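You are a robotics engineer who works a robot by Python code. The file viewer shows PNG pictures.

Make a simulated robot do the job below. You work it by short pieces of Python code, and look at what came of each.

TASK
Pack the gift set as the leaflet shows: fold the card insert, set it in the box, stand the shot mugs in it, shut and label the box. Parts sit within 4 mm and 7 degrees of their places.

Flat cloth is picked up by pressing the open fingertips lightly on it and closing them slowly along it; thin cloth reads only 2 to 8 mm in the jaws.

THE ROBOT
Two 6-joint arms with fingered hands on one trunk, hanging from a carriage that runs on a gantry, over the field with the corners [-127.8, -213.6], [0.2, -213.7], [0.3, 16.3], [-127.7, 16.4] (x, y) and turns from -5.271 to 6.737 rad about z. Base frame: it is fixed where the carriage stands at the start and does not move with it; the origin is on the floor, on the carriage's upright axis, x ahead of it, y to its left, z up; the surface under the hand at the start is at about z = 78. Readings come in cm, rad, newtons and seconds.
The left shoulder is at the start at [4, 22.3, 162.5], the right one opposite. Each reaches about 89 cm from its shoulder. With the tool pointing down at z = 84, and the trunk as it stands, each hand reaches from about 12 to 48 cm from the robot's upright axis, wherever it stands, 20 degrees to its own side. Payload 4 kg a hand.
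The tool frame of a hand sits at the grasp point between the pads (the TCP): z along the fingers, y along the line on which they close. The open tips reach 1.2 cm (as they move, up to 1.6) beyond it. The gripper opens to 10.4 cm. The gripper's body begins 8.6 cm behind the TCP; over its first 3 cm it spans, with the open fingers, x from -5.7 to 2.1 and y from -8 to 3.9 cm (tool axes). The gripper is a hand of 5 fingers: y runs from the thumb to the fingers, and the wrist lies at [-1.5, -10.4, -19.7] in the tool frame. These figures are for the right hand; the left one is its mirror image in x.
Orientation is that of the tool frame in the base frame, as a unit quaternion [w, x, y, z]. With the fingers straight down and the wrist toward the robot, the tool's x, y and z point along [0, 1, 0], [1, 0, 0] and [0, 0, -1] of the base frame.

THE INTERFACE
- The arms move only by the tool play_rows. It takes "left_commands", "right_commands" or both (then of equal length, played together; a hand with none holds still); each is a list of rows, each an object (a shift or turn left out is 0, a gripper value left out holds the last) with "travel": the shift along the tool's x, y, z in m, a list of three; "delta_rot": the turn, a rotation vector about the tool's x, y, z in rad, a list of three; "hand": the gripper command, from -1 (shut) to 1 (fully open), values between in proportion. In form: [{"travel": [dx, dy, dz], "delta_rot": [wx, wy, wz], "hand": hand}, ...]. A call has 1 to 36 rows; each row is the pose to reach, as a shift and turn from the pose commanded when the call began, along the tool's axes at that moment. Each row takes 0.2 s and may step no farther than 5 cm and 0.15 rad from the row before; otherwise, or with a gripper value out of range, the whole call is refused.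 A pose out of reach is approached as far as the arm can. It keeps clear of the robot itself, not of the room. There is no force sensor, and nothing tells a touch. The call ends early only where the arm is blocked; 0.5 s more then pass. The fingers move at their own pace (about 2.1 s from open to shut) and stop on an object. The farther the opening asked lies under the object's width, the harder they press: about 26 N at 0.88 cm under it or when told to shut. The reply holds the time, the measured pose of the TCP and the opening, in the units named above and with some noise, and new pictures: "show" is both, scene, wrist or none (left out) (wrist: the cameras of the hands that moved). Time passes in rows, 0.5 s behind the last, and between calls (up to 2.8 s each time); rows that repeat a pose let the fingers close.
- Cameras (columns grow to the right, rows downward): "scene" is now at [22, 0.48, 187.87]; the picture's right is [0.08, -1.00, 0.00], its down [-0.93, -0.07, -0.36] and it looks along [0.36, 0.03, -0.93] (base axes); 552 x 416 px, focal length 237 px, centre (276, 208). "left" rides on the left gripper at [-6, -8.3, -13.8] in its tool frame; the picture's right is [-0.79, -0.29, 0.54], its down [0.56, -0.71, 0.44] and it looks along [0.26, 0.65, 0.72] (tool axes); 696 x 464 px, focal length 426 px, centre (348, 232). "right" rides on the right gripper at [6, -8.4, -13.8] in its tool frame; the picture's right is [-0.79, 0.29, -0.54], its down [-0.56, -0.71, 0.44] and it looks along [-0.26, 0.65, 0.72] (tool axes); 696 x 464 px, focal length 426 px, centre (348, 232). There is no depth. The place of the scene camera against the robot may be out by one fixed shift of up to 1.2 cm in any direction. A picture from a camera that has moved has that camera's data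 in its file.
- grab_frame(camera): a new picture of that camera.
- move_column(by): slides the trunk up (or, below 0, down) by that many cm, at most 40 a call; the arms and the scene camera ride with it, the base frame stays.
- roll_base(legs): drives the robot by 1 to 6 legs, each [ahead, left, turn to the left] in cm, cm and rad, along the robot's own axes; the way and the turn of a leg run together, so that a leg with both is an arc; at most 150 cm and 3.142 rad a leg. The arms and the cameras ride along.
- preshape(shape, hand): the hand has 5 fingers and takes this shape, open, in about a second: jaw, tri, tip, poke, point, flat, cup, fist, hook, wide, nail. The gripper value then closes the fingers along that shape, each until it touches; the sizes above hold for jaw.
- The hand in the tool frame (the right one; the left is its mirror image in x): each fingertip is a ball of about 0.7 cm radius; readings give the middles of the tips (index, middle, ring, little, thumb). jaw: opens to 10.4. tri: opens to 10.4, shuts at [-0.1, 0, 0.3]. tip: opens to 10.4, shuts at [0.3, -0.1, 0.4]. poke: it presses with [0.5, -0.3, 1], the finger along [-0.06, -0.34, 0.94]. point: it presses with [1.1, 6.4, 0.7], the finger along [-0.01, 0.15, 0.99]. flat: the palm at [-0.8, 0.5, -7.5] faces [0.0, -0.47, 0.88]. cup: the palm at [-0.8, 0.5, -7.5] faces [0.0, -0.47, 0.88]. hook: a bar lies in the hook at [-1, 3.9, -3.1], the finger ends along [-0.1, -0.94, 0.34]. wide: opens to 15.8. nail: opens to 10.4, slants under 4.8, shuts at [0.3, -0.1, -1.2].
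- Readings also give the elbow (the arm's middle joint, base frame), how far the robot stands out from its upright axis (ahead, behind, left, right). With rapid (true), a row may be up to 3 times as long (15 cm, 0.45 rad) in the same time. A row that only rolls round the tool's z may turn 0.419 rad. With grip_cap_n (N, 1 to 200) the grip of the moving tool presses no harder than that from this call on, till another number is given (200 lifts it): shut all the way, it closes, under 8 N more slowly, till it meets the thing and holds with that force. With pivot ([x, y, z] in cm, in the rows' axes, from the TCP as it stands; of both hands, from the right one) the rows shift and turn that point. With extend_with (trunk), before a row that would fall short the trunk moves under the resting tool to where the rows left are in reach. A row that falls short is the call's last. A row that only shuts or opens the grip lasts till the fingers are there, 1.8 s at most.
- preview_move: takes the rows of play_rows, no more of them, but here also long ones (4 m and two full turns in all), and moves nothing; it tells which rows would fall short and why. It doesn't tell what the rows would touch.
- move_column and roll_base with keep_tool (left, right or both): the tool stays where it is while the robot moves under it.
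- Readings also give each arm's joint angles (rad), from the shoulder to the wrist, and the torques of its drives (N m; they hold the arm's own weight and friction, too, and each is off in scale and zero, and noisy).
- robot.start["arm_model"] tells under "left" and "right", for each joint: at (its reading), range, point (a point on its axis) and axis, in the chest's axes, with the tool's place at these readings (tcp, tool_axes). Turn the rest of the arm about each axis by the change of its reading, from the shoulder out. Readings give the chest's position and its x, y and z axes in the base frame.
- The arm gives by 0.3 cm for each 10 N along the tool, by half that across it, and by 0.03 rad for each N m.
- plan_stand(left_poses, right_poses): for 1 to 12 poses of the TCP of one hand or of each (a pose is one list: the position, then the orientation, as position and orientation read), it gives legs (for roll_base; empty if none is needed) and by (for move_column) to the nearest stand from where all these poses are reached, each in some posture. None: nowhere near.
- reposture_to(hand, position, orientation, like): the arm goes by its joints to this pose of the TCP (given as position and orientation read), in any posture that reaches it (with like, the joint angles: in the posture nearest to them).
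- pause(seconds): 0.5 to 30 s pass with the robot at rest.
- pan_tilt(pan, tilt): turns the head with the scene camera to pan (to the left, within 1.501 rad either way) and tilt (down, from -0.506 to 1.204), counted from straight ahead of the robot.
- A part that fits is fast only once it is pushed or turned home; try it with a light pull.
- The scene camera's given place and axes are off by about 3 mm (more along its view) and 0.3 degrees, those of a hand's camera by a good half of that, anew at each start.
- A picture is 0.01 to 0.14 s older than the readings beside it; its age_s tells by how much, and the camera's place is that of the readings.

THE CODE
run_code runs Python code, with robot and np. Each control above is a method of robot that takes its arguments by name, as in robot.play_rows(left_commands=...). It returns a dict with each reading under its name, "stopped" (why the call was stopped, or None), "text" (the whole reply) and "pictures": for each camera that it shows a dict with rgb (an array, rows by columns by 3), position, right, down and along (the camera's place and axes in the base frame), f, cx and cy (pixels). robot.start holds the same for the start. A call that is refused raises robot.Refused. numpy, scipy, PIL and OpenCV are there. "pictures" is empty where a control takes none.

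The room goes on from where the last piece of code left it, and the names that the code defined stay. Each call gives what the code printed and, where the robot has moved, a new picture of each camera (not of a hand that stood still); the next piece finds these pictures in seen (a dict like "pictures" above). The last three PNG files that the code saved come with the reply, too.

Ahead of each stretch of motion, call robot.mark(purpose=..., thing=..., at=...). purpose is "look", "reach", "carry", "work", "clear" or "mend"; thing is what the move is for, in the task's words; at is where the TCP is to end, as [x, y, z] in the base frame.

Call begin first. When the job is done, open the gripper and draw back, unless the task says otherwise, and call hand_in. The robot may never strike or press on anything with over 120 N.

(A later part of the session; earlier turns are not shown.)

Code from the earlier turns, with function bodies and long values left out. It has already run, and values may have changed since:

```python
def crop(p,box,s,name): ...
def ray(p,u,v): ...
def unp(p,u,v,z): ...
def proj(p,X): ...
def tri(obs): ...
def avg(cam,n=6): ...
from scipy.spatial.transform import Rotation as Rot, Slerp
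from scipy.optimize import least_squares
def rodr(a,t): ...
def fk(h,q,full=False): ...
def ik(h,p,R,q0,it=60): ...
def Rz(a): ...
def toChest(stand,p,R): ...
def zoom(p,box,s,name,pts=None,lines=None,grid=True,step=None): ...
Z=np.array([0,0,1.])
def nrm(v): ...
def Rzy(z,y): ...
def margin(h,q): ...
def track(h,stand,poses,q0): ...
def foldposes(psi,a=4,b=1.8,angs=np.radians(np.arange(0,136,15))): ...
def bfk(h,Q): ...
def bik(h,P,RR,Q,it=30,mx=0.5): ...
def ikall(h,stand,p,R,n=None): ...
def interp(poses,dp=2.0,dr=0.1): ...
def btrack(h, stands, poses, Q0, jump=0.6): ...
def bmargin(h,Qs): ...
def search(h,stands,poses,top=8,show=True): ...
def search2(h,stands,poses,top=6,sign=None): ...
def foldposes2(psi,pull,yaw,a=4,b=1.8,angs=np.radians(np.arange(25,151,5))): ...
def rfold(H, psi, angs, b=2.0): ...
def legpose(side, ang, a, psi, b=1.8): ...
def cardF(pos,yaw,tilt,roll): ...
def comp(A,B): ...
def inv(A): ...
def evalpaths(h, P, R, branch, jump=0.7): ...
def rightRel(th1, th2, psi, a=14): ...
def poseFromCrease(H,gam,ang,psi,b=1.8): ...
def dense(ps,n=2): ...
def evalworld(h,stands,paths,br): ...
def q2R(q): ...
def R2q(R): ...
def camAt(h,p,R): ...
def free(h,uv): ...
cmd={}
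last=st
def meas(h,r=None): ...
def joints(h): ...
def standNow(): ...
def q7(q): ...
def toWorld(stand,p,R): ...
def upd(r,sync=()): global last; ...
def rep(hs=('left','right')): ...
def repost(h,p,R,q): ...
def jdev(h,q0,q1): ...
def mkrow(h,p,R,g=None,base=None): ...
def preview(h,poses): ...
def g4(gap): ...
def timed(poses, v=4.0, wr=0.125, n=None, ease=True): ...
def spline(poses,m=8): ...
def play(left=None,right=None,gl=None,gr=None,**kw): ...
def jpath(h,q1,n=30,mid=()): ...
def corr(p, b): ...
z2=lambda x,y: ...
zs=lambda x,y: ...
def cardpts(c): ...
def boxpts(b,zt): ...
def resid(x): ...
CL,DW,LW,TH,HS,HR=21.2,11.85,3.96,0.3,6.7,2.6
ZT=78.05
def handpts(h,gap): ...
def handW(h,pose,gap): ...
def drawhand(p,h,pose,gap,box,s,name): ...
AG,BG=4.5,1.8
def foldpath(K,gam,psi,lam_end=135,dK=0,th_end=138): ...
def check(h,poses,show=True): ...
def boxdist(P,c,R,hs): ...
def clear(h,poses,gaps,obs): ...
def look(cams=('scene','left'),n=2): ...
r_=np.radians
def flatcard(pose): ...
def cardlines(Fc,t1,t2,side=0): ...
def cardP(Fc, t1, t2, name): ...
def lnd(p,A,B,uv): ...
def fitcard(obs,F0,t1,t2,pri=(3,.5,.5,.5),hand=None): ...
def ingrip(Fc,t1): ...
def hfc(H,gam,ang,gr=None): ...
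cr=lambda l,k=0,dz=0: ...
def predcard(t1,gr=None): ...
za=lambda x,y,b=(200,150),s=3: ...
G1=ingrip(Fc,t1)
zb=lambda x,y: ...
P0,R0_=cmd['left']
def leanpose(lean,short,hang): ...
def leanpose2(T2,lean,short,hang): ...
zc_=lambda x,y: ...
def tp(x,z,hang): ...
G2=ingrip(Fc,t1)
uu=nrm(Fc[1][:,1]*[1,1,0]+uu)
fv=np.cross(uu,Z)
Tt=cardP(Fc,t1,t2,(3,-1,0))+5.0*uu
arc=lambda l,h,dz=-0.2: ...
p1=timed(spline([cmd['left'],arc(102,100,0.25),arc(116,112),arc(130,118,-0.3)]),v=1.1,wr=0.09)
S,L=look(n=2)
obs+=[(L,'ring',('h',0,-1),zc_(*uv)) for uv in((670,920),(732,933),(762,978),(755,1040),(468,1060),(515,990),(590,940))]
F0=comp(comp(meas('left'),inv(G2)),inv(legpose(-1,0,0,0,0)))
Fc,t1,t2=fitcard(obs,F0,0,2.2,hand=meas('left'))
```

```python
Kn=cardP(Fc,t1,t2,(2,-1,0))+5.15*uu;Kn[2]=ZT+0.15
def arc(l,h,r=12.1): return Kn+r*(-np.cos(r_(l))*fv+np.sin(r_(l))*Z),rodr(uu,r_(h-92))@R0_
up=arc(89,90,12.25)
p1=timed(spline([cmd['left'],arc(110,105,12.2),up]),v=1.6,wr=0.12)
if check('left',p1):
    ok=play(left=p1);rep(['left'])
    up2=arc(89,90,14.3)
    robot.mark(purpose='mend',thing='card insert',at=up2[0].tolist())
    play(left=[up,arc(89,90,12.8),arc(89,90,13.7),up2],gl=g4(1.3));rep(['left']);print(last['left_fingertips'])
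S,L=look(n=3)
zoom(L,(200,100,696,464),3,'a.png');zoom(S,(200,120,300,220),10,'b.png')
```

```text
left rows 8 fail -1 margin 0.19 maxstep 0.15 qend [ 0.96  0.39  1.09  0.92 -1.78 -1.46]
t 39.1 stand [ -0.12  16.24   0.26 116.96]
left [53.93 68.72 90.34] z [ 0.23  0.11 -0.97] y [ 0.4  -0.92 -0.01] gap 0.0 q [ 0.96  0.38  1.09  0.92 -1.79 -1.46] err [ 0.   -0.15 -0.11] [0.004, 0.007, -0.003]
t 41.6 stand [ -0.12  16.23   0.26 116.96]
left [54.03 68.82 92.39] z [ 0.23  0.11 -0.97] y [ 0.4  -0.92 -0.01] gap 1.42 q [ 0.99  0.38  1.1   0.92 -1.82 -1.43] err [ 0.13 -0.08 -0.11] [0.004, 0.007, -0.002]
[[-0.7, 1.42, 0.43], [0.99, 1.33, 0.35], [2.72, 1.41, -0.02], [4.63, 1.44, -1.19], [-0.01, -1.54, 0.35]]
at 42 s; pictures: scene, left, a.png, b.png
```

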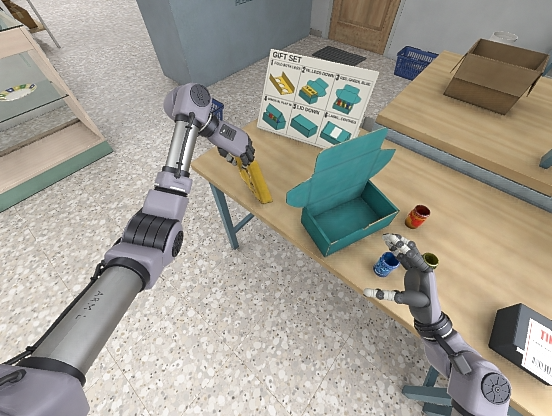

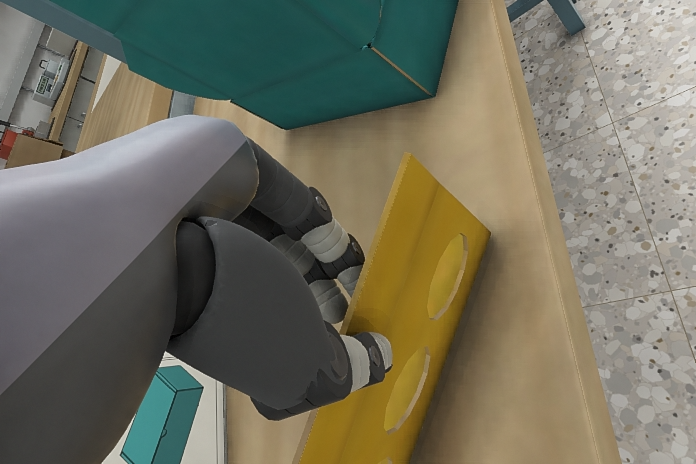

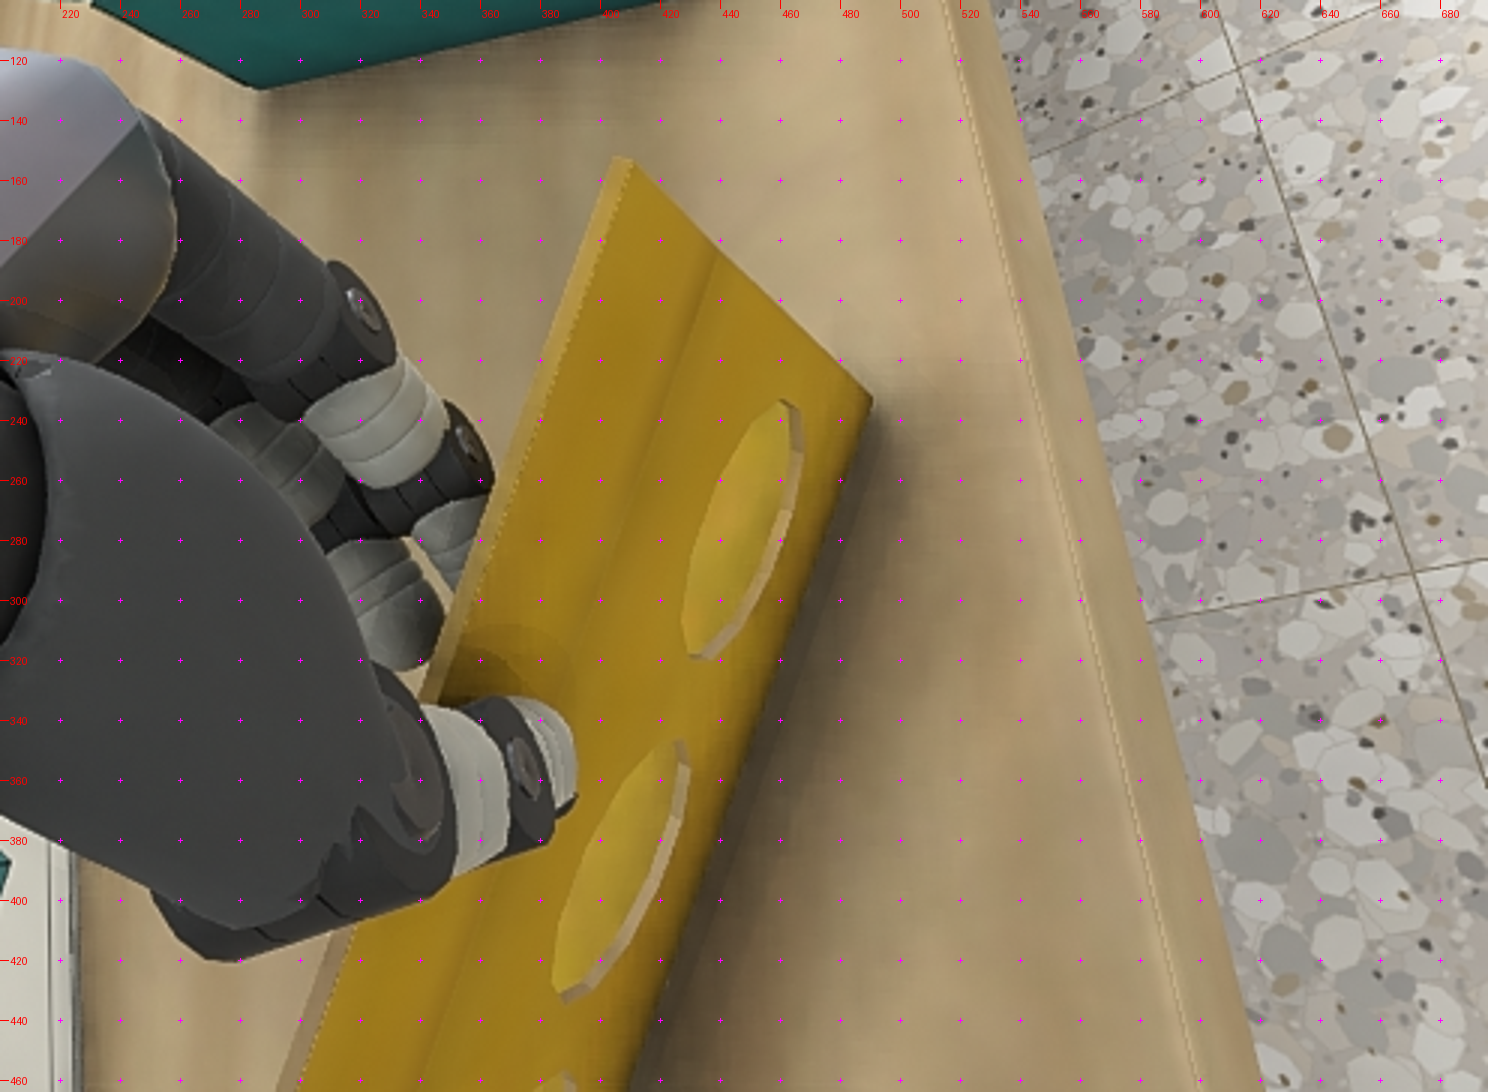

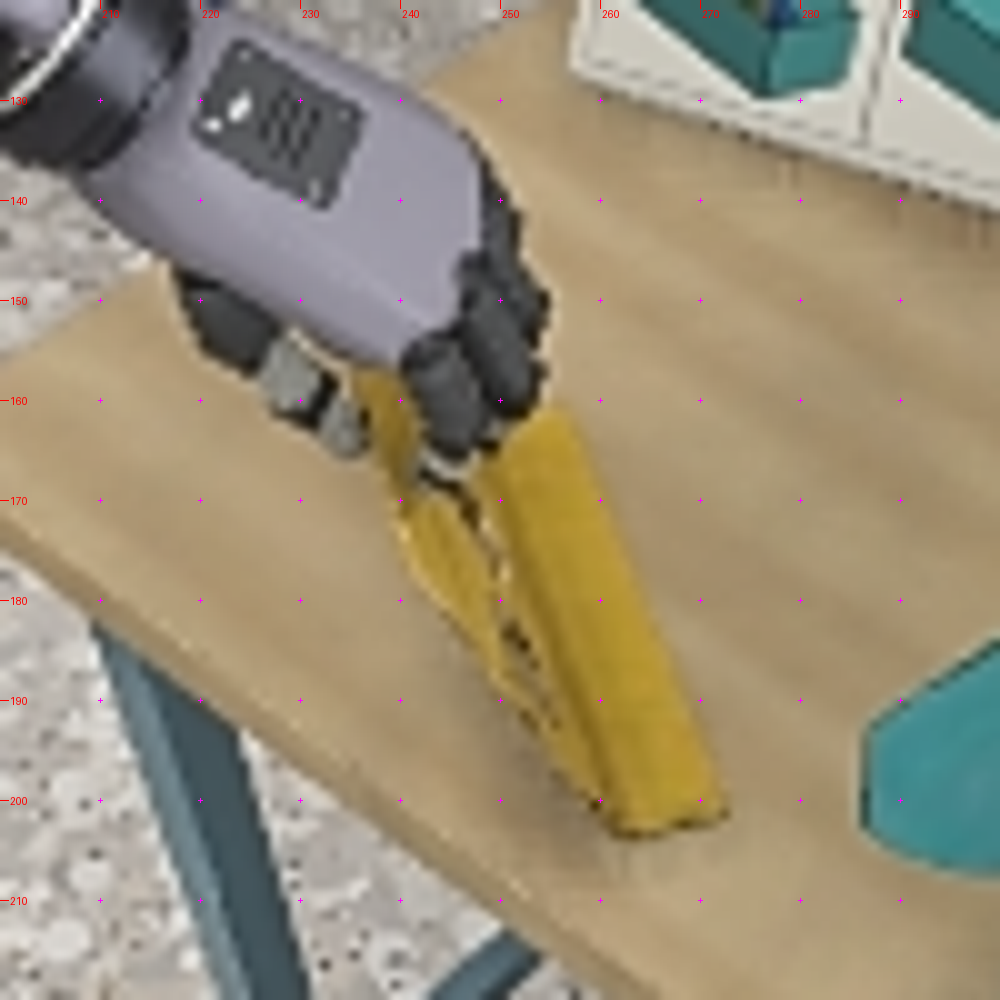

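```python
obs=[(L,(0,-1,-1),zc_(633,160)),(L,(0,-1,1),zc_(615,156)),(L,(1,-1,-1),zc_(720,250)),(L,(2,-1,-1),(2,1,-1),zc_(628,1088)),(L,(0,-1,-1),(0,1,-1),zc_(296,1088)),(L,(1,-1,-1),(1,1,-1),zc_(420,1070)),
 (L,(1,-1,-1),(2,-1,-1),zc_(800,327)),(L,(2,-1,-1),zc_(873,400)),(S,(3,-1,0),(273,201.3)),(S,(2,-1,-1),(262,204)),(S,(3,1,0),(256.3,160.5)),(S,(0,-1,0),(239.8,172))]
obs+=[(L,'ring',('h',-1,-1),zc_(*uv)) for uv in((783,399),(799,410),(803,452),(792,515),(769,582),(740,635),(714,660),(690,655),(681,618),(688,556),(712,490),(750,432))]
obs+=[(L,'ring',('h',0,-1),zc_(*uv)) for uv in((680,740),(690,766),(685,820),(665,885),(630,950),(594,992),(566,1004),(552,988),(556,930),(578,865),(620,795))]
F0=(Fc[0]+[0,0,2],Rz(0.35)@rodr(uu,r_(-55))@Fc[1])
Fc,t1,t2=fitcard(obs,F0,0,1.55,pri=(6,.7,.3,.5));G3=ingrip(Fc,t1)
uu=nrm(Fc[1][:,1]*[1,1,0]);fv=np.cross(uu,Z)
print('tips',cardP(Fc,t1,t2,(3,-1,0)),cardP(Fc,t1,t2,(3,1,0)),'knee',cardP(Fc,t1,t2,(2,-1,0)),cardP(Fc,t1,t2,(2,1,0)),'u',Fc[1][:,1],'lean',np.degrees(np.arctan2(-Fc[1][2,0],Fc[1][:,0]@fv)))
zoom(L,(200,100,696,464),3,'a.png',lines=cardlines(Fc,t1,t2,-1),grid=False);zoom(S,(200,120,300,220),10,'b.png',lines=cardlines(Fc,t1,t2),grid=False)
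```

```text
res [ 0.1 -0.  -1.  -0.3 -0.8 -0.2  1.8  1.1  0.9  0.1  1.7 -0.  -0.5 -0.3 -1.  -0.4  0.   0.1  2.7  8.3  0.7  0.5 -0.4 -0.8 -0.1  0.4 -0.2 -0.9 -0.4  0.9  0.5
 -1.3  0.5 -0.3  0.4  2.   1.  -0.4 -0.7 -0.2  0.4  0.5 -1.5] angles [-3.41 67.44] +- [0.9  3.67]
tcp in leg frame (along, normal, from edge) [6.57 0.13 1.49] rotvec deg [17.27  7.67 37.42]
tips [57.9  58.74 78.57] [68.91 76.85 78.52] knee [54.53 60.79 78.84] [65.54 78.91 78.79] u [ 0.52  0.85 -0.  ] lean 71.36740417022347
at 42 s; pictures: a.png, b.png
```

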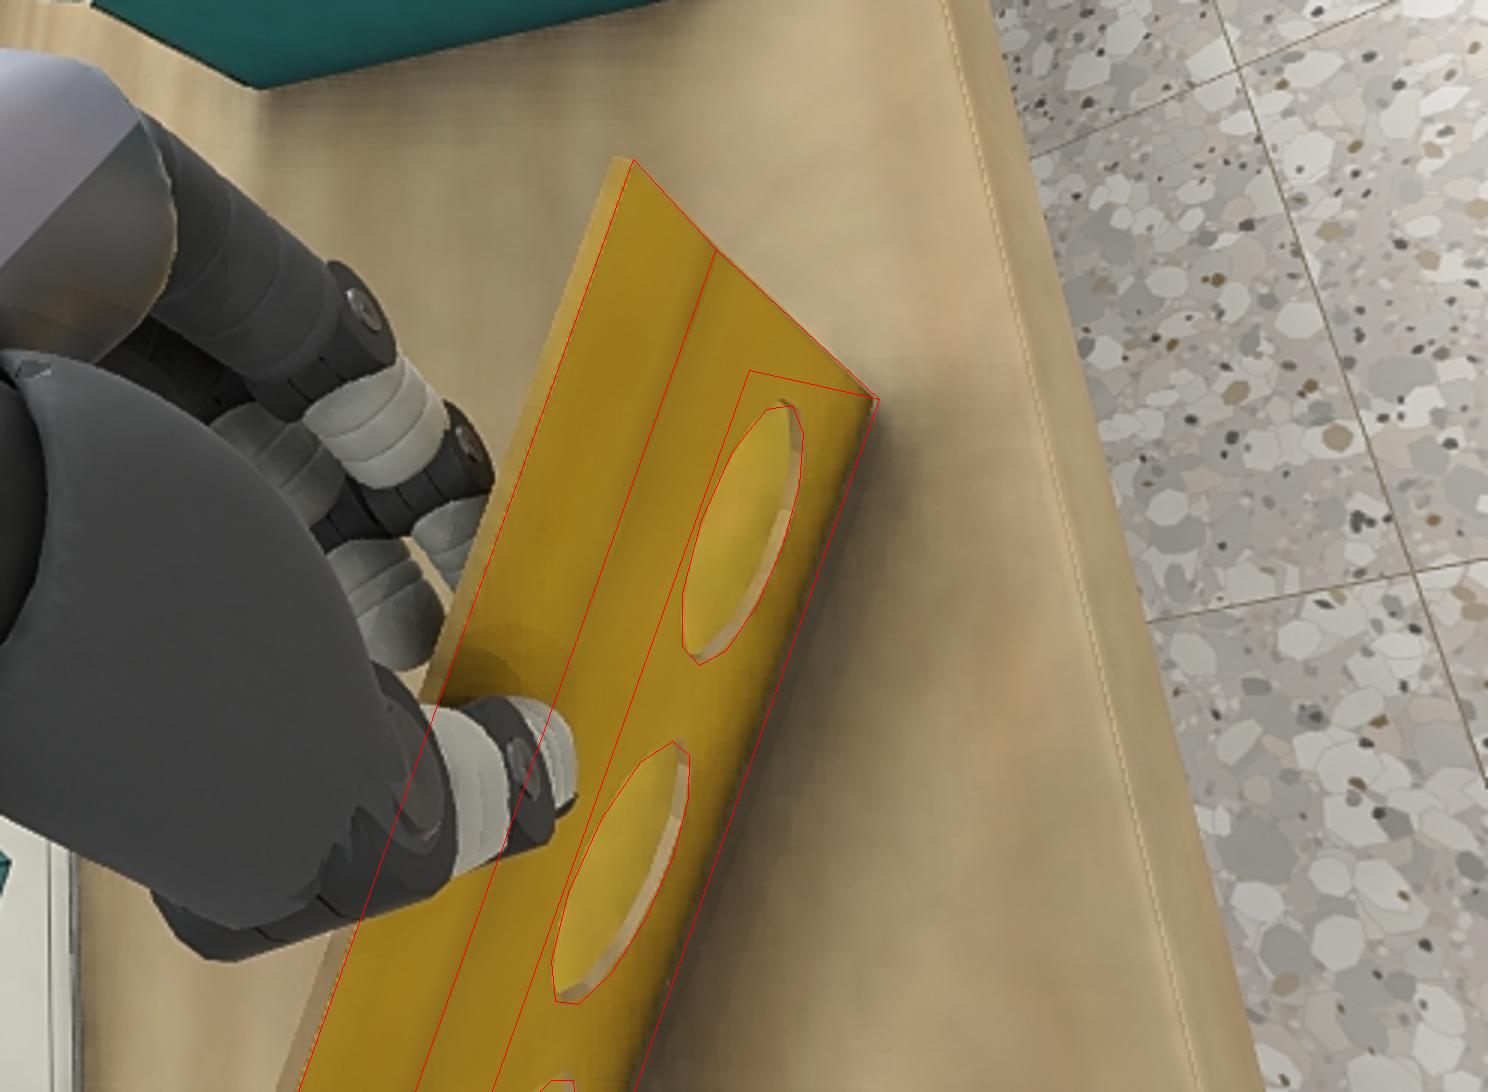

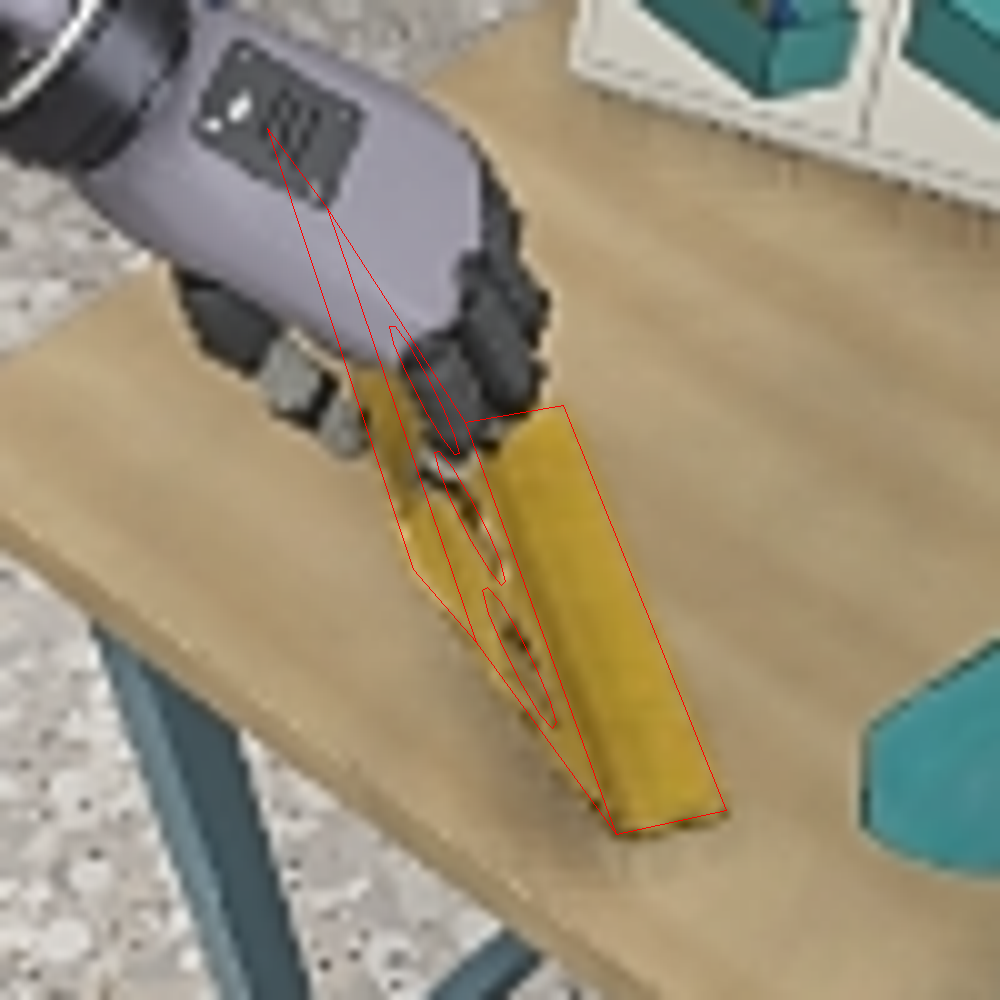

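```python
def fitcard(obs,F0,t1,t2,pri=(3,.5,.5,.5),hand=None,onz=()):
    def un(x):return (F0[0]+x[:3],Rot.from_rotvec(x[3:6]).as_matrix()@F0[1]),x[6],x[7]
    def res(x):
        Fc,a,b=un(x);r=[]
        for o in obs:
            p=o[0];sg=0.6 if p['f']<300 else 1.2
            if o[1]=='ring':
                d=ray(p,*o[3]);c=cardP(Fc,a,b,o[2]);n=Fc[1][:,2];t=((c-p['position'])@n)/(d@n);r.append((np.linalg.norm(p['position']+t*d-c)-HR-0.03)/0.1)
            elif len(o)==3:r+=list((proj(p,cardP(Fc,a,b,o[1]))-o[2])/sg)
            else:r.append(lnd(p,cardP(Fc,a,b,o[1]),cardP(Fc,a,b,o[2]),o[3])/sg)
        if hand is not None:
            Lf=comp(Fc,legpose(-1,a,AG,0,BG));r.append(((hand[0]+hand[1]@[0,0,.3]-Lf[0])@Lf[1][:,1])/0.1)
        for nm,z in onz:r.append((cardP(Fc,a,b,nm)[2]-z)/0.05)
        return np.r_[r,x[:3]/pri[0],x[3:6]/pri[1],(a-t1)/pri[2],(b-t2)/pri[3]]
    s=least_squares(res,np.r_[np.zeros(6),t1,t2],loss='soft_l1');Fc,a,b=un(s.x)
    print('res',np.round(s.fun[:-8],1),'angles',np.degrees([a,b]),'+-',np.degrees(np.sqrt(np.diag(np.linalg.inv(s.jac.T@s.jac)))[6:]));return Fc,a,b
ob=[o for o in obs if not(o[0] is S and o[1]==(0,-1,0))]
Fc,t1,t2=fitcard(ob,Fc,0,1.4,pri=(6,.7,.3,.5),onz=[((2,-1,0),ZT+.2),((2,1,0),ZT+.2)]);G3=ingrip(Fc,t1)
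print('tips',cardP(Fc,t1,t2,(3,-1,0)),cardP(Fc,t1,t2,(3,1,0)),'knee',cardP(Fc,t1,t2,(2,-1,0)),cardP(Fc,t1,t2,(2,1,0)),'u',Fc[1][:,1],'lean',np.degrees(np.arctan2(-Fc[1][2,0],Fc[1][:,0]@fv)))
zoom(L,(330,140,530,464),4,'a.png',lines=cardlines(Fc,t1,t2,1),grid=False);zoom(S,(225,150,285,215),16,'b.png',grid=True,step=5)
```

```text
res [ 0.   0.2 -0.8  0.  -0.8  0.5  2.2  0.6  1.1 -1.1  1.   2.   1.  -0.1  0.7  0.4  0.4  0.   0.9  0.9 -0.1 -0.9 -0.5  0.1 -0.1 -0.5 -0.1  0.8  0.1 -1.5 -0.7
 -1.2 -0.4  1.4  1.1  0.6  0.8  1.1  0.9  0.1 -2.7  0.6  5.5] angles [-2.72 69.82] +- [0.86 3.69]
tcp in leg frame (along, normal, from edge) [ 6.72 -0.11  0.94] rotvec deg [15.83  7.15 37.79]
tips [58.3  58.67 78.14] [69.09 76.92 78.38] knee [54.89 60.69 78.28] [65.69 78.93 78.52] u [0.51 0.86 0.01] lean 71.81821628370555
at 42 s; pictures: a.png, b.png
```

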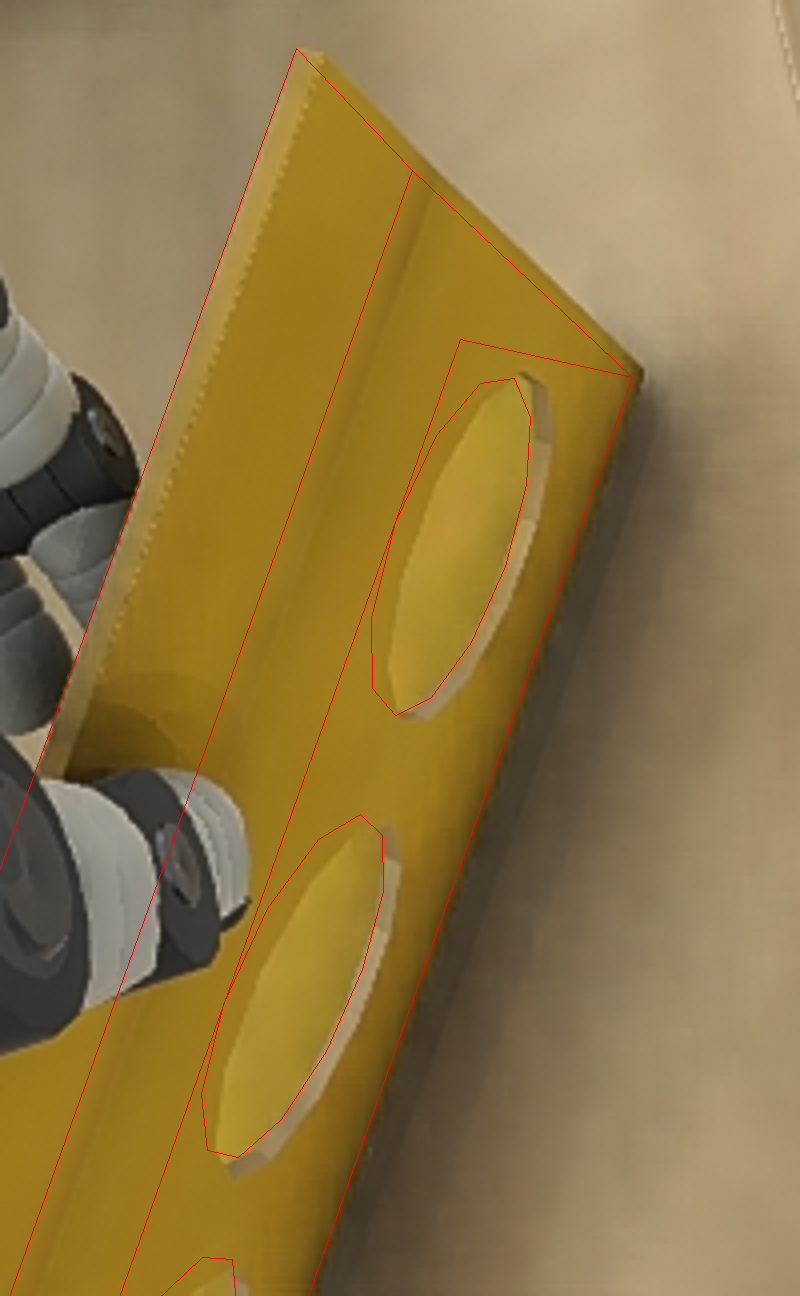

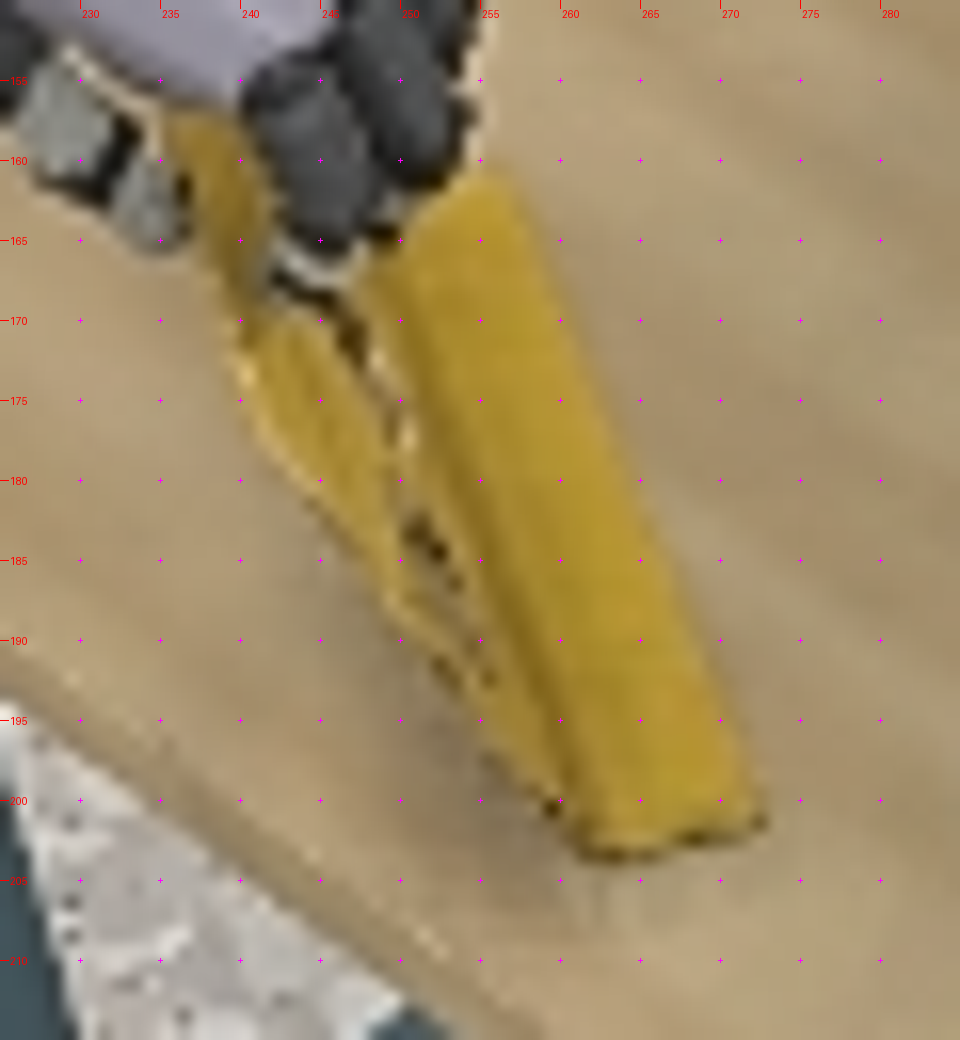

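```python
Fc,t1,t2=fitcard(ob,Fc,0,1.2,pri=(6,.7,.3,.5),onz=[((3,-1,0),ZT+.15),((3,1,0),ZT+.15)]);G3=ingrip(Fc,t1)
print('knee',cardP(Fc,t1,t2,(2,-1,0)),cardP(Fc,t1,t2,(2,1,0)),'lean',np.degrees(np.arctan2(-Fc[1][2,0],Fc[1][:,0]@fv)))
GW=(np.array([6.5,-0.3,1.65]),Rot.from_rotvec(r_([3,12,16])).as_matrix())
tgt=comp(comp(Fc,legpose(-1,t1,0,0,0)),GW);print(tgt[0]-cmd['left'][0])
path=timed([cmd['left'],tgt],v=1,wr=0.11)
if check('left',path):
    robot.mark(purpose='mend',thing='card insert',at=tgt[0].tolist())
    play(left=path+[tgt],gl=[g4(1.3)]*len(path)+[-1]);rep(['left']);print(last['left_fingertips'])
S,L=look(n=3)
zoom(L,(200,100,696,464),3,'a.png');zoom(S,(215,140,295,220),13,'b.png',step=5)
```

```text
res [ 0.  -0.1 -1.  -0.3 -0.6  0.   1.7  1.   1.3 -0.2  1.3  0.5 -0.1  0.5 -0.4 -0.2  0.2  0.9  0.5  0.4 -0.3 -0.7 -0.1  0.3 -0.3 -1.  -0.5  0.8  0.3 -1.5 -0.1
 -0.7  0.2  1.9  1.  -0.3 -0.5  0.   0.5  0.4 -2.  -0.2  0.4] angles [-2.81 64.06] +- [0.85 1.5 ]
tcp in leg frame (along, normal, from edge) [6.62 0.07 1.34] rotvec deg [16.63  7.59 37.53]
knee [54.65 60.75 78.69] [65.59 78.91 78.72] lean 71.3207937091275
[-0.13 -0.06 -0.53]
left rows 6 fail -1 margin 0.21 maxstep 0.09 qend [ 0.7   0.54  1.43  1.18 -1.44 -1.06]
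t 44.5 stand [ -0.12  16.23   0.26 116.96]
left [53.72 68.62 91.86] z [ 0.4   0.01 -0.92] y [ 0.65 -0.71  0.28] gap 0.22 q [ 0.7   0.53  1.42  1.18 -1.44 -1.07] err [-0.06 -0.22 -0.1 ] [-0.003, 0.003, -0.003]
[[-0.66, 0.71, 0.35], [0.96, 0.45, 0.25], [2.63, 0.22, -0.01], [4.48, 0.39, -1.21], [-0.03, -0.49, 0.14]]
at 44 s; pictures: scene, left, a.png, b.png
```

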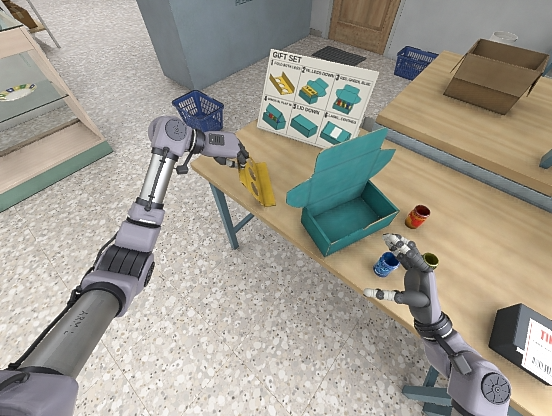

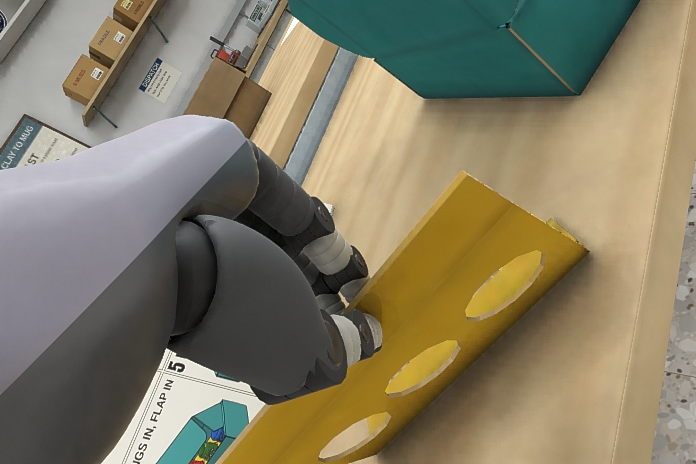

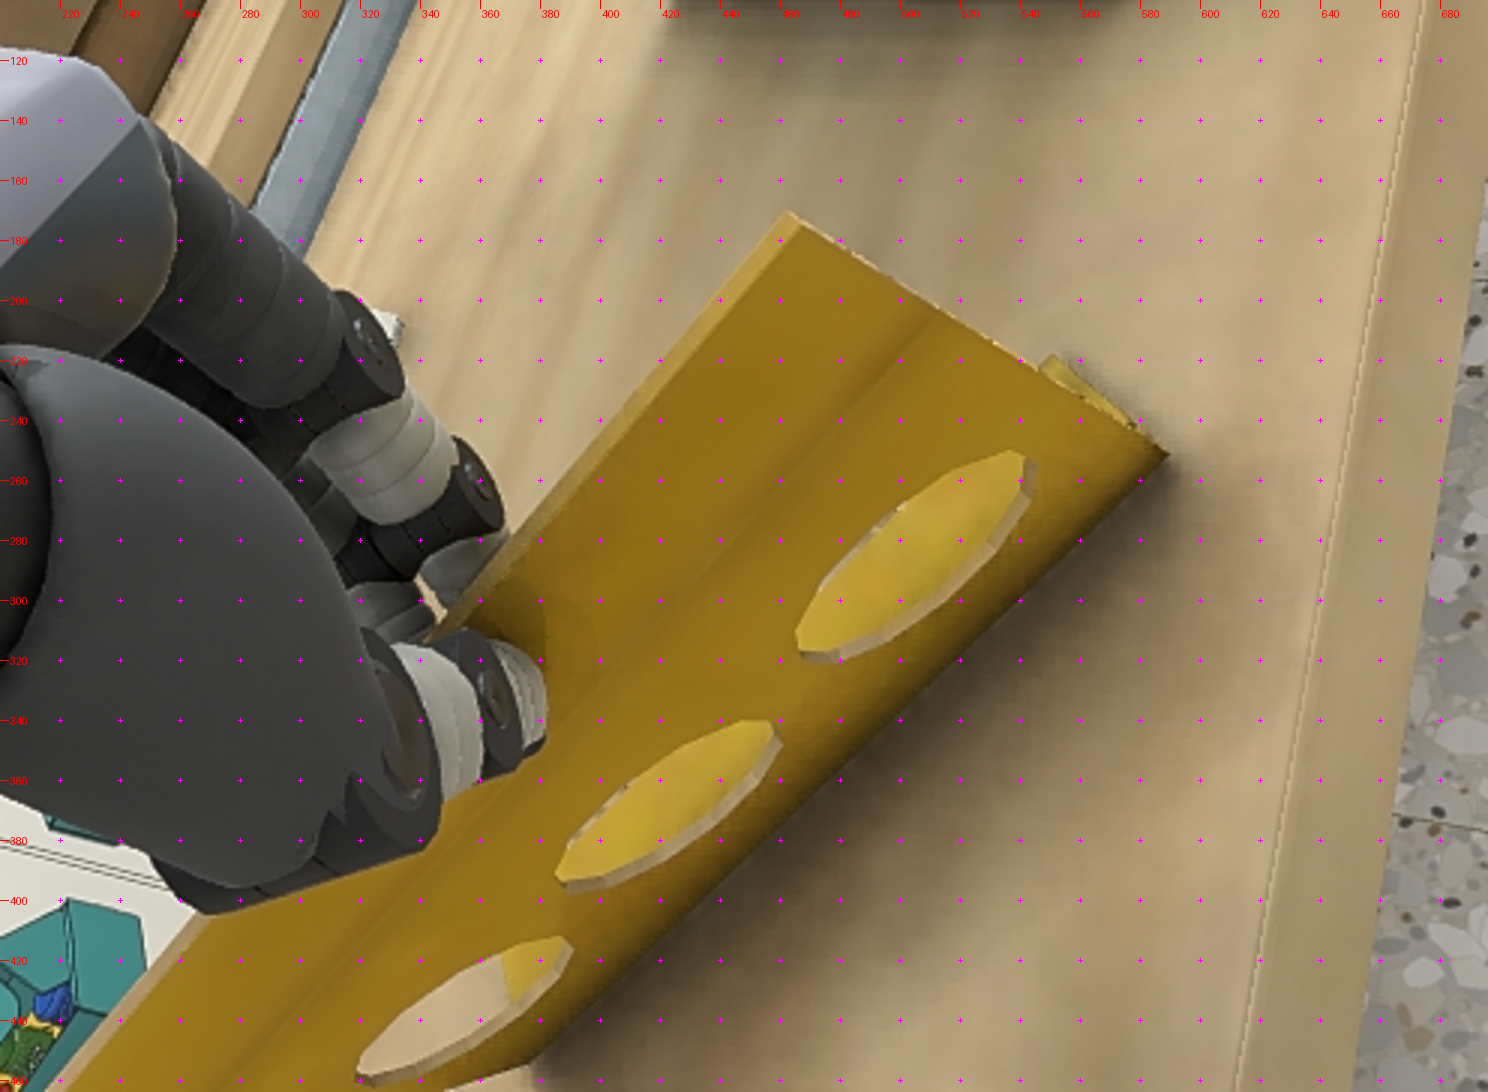

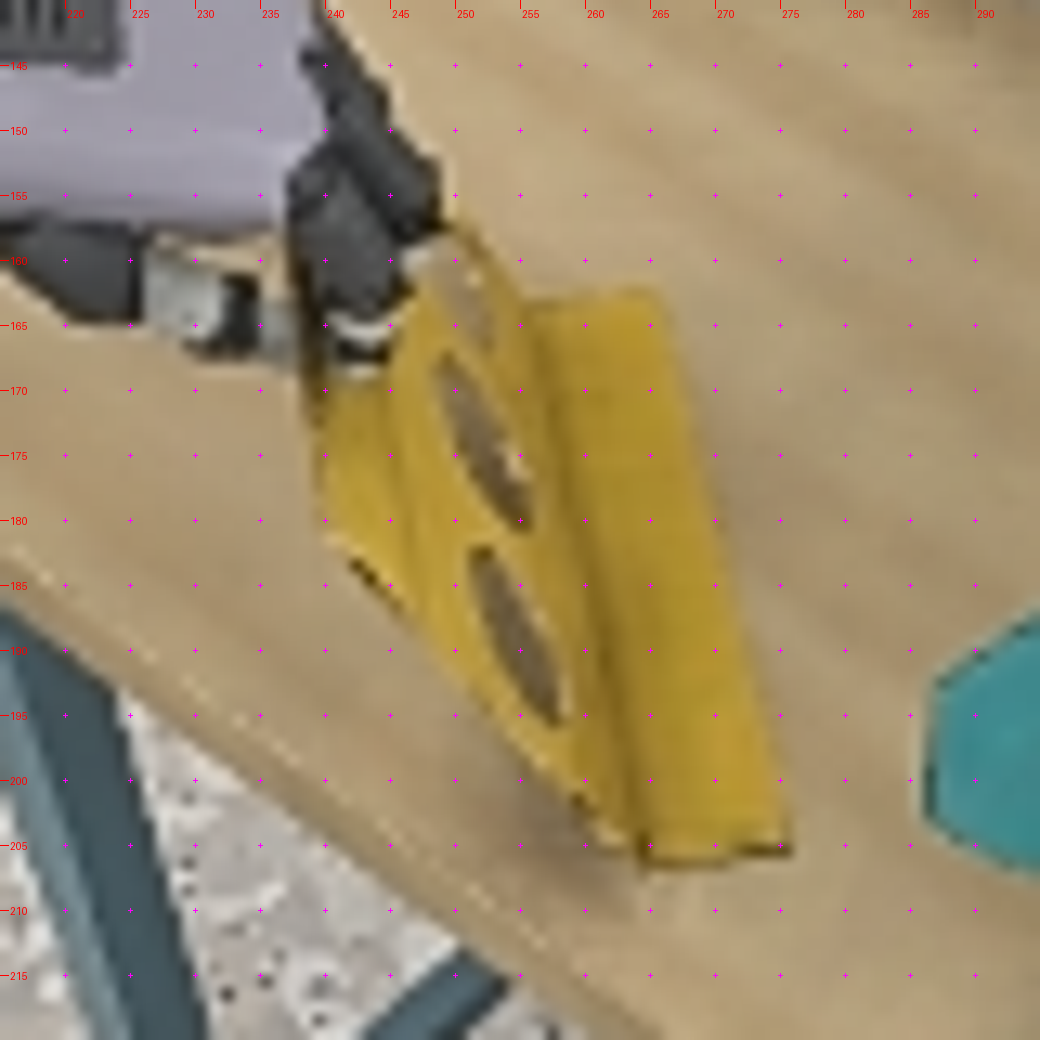

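```python
obs=[(L,(0,-1,-1),zc_(799,221)),(L,(0,-1,1),zc_(788,209)),(L,(1,-1,-1),zc_(938,312)),(L,(2,-1,-1),zc_(1170,454)),(L,(2,1,-1),zc_(532,1063)),(L,(0,-1,-1),(0,1,-1),zc_(68,1088)),(L,(1,-1,-1),(1,1,-1),zc_(300,1000)),
 (L,(3,-1,1),zc_(1053,354)),(L,(3,-1,1),(3,1,1),zc_(626,788)),(S,(3,-1,0),(275.9,205.2)),(S,(2,-1,-1),(264,206.7)),(S,(3,1,0),(265.4,162)),(S,(2,1,1),(255.3,163)),(S,(0,-1,0),(239.7,181))]
obs+=[(L,'ring',('h',-1,-1),zc_(*uv)) for uv in((1012,450),(1036,462),(1033,500),(998,553),(940,607),(883,645),(835,664),(803,661),(795,632),(822,580),(880,520),(955,470))]
obs+=[(L,'ring',('h',0,-1),zc_(*uv)) for uv in((770,720),(783,742),(762,780),(712,828),(655,867),(600,890),(566,893),(554,877),(572,838),(625,788),(690,743),(742,720))]
obs+=[(L,'ring',('h',1,-1),zc_(*uv)) for uv in((560,936),(573,948),(555,980),(505,1025),(445,1063),(372,1087),(355,1075),(372,1040),(425,990),(490,953))]
Fc,t1,t2=fitcard(obs,Fc,0,1.1,hand=meas('left'));G4=ingrip(Fc,t1)
uu=nrm(Fc[1][:,1]*[1,1,0]);fv=np.cross(uu,Z)
def info():print('tips',cardP(Fc,t1,t2,(3,-1,0)),cardP(Fc,t1,t2,(3,1,0)),'knee',cardP(Fc,t1,t2,(2,-1,0)),cardP(Fc,t1,t2,(2,1,0)),'c1',cardP(Fc,t1,t2,(1,-1,0)),cardP(Fc,t1,t2,(1,1,0)),'u',Fc[1][:,1],'lean',np.degrees(np.arctan2(-Fc[1][2,0],Fc[1][:,0]@fv)))
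info()
zoom(L,(200,100,696,464),3,'a.png',lines=cardlines(Fc,t1,t2,-1),grid=False);zoom(S,(215,140,295,220),13,'b.png',lines=cardlines(Fc,t1,t2),grid=False)
```

```text
res [ 1.2  0.8 -0.6 -0.1  1.5 -0.3  1.7  0.6 -0.3  0.4 -0.5  0.9 -0.1 -0.5 -0.  -0.6  0.4 -0.2  1.2  0.7  0.9  1.2  1.   0.2  0.5  0.5  0.2  0.4  0.6  0.1 -0.1
 -0.2 -0.4 -0.3  0.1  0.1 -0.1  0.   0.2  0.2 -0.   0.4 -0.   0.  -0.3 -0.7 -1.8 -0.7  0.4 -0.1 -0.1 -0.6 -0.4  0.4  0.1 -0.6 -0.4  1.5  1.  -1.4] angles [-0.4  66.14] +- [0.82 1.43]
tcp in leg frame (along, normal, from edge) [ 6.93 -0.11  0.96] rotvec deg [ 7.19 14.12  8.99]
tips [57.24 56.87 78.36] [70.61 73.33 78.4 ] knee [54.17 59.37 78.34] [67.53 75.82 78.38] c1 [50.4  62.4  89.16] [63.76 78.86 89.2 ] u [0.63 0.78 0.  ] lean 65.88724584907366
at 44 s; pictures: a.png, b.png
```

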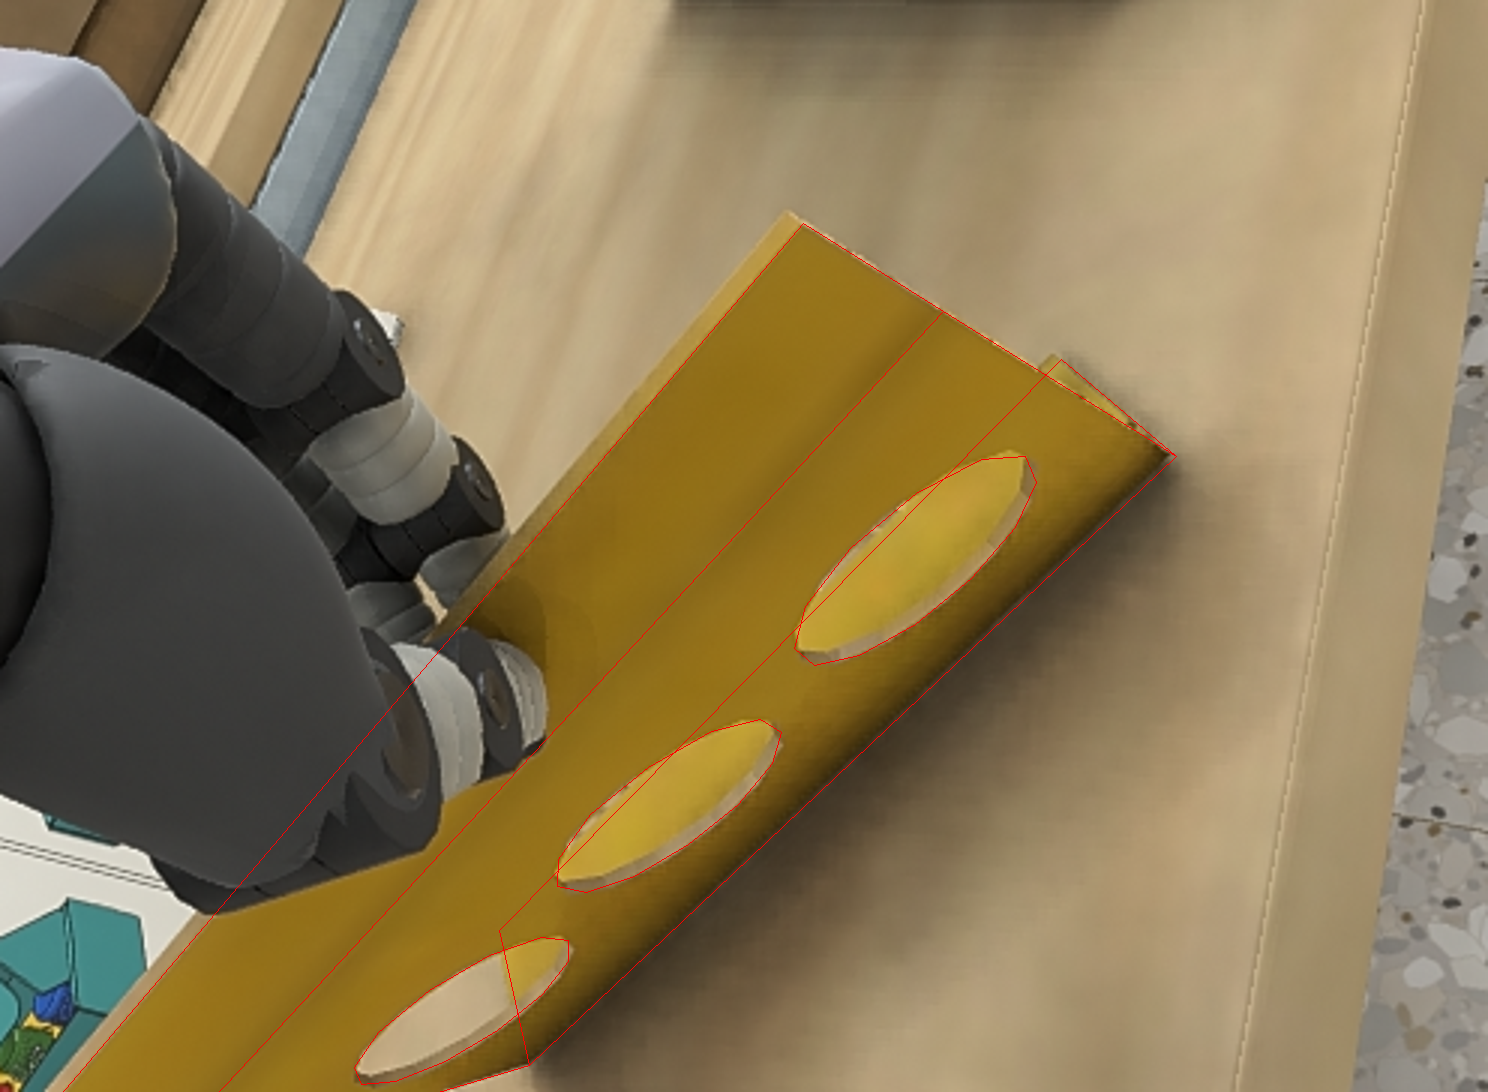

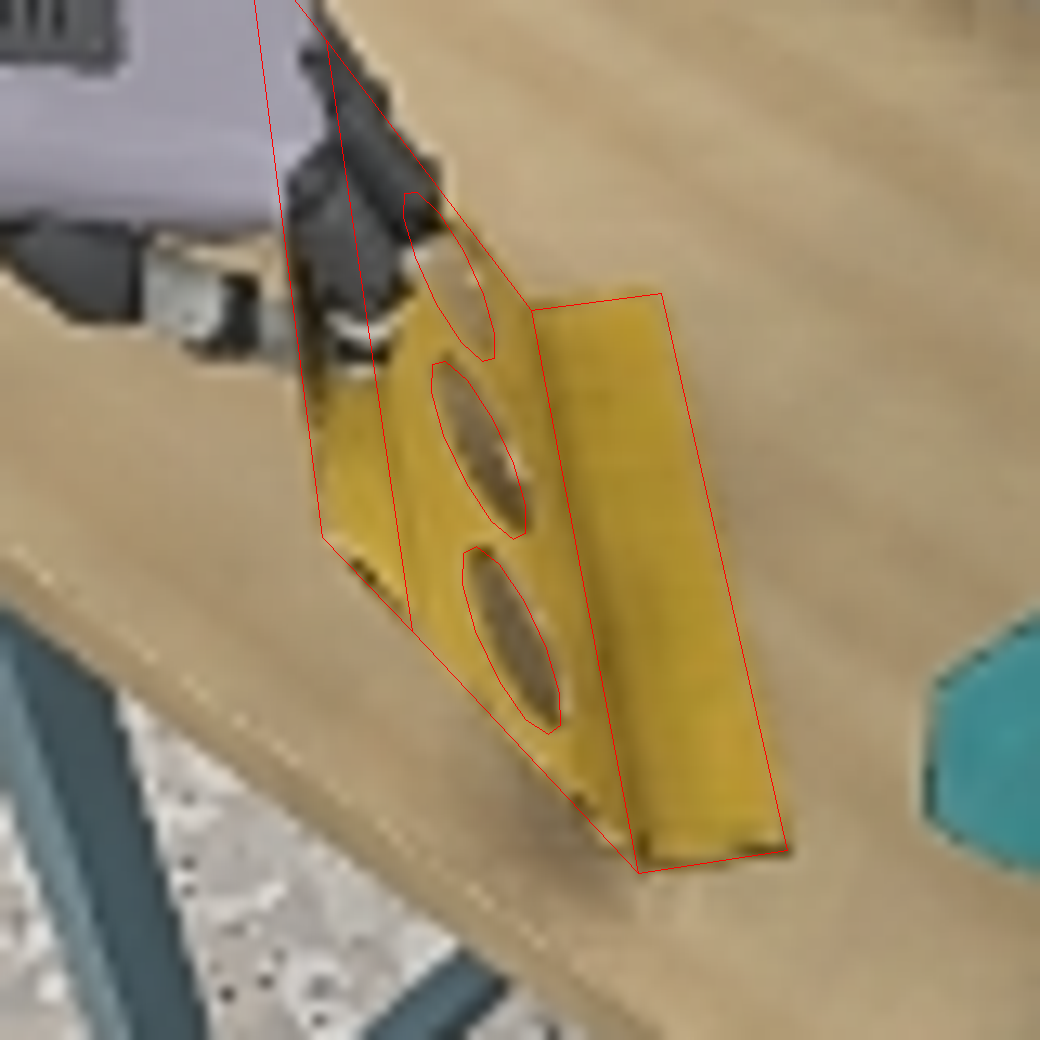

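```python
GRc=Rot.from_rotvec(r_([0,14,11])).as_matrix();RP=2.95
def pinchpose(H,gam,legang,hang,r=RP):
    f=np.array([np.cos(gam),np.sin(gam),0]);uu=np.cross(Z,f)
    return H+r*(-np.cos(r_(legang))*f+np.sin(r_(legang))*Z),rodr(uu,r_(hang))@Rzy(f,Z)@GRc
gam0=np.arctan2(fv[1],fv[0]);K0=cardP(Fc,t1,t2,(2,-1,0))+6.93*uu;K0[2]=ZT+.2
rs=np.random.RandomState(2);N=1500;SN=standNow()
par=np.column_stack([rs.uniform(52.5,56,N),rs.uniform(62,76,N),rs.uniform(-1.2,-.4,N)])
paths=[[pinchpose(np.array([p[0],p[1],ZT+.2]),p[2],a-20,a) for a in(100,115,130,145,155)] for p in par]
m,Q=evalworld('left',[SN]*N,paths,np.array([[.8,.3,1,0.5,-1.5,-1.3]]))
for j in np.argsort(-m)[:8]:print('%.2f'%m[j],par[j],Q[j,0],Q[j,-1])
print(gam0,K0)
```

```text
0.28 [53.9  67.49 -1.16] [ 0.97  0.27  0.84  0.65 -1.73 -1.78] [ 1.08 -0.12  0.32 -0.54 -1.47 -1.56]
0.27 [52.76 71.08 -1.14] [ 1.02  0.32  0.72  0.66 -1.69 -1.85] [ 1.09 -0.06  0.31 -0.51 -1.44 -1.58]
0.27 [53.38 68.69 -1.19] [ 0.99  0.29  0.79  0.65 -1.73 -1.84] [ 1.01 -0.1   0.46 -0.54 -1.5  -1.64]
0.27 [52.88 68.95 -1.11] [ 0.94  0.3   0.88  0.67 -1.73 -1.74] [ 1.08 -0.09  0.31 -0.52 -1.47 -1.54]
0.26 [52.88 69.31 -1.17] [ 0.98  0.3   0.81  0.66 -1.73 -1.82] [ 1.01 -0.09  0.47 -0.53 -1.51 -1.63]
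0.26 [53.67 67.84 -1.2 ] [ 0.98  0.27  0.81  0.65 -1.73 -1.83] [ 1.01 -0.11  0.46 -0.54 -1.51 -1.63]
0.26 [54.09 66.69 -1.19] [ 0.97  0.25  0.84  0.64 -1.74 -1.8 ] [ 1.03 -0.13  0.43 -0.55 -1.5  -1.6 ]
0.26 [53.24 71.17 -1.17] [ 1.08  0.31  0.6   0.64 -1.66 -1.91] [ 1.09 -0.06  0.3  -0.52 -1.43 -1.61]
-0.6819816585651685 [58.54 64.75 78.25]
at 44 s; pictures: none, as the robot has not moved
```

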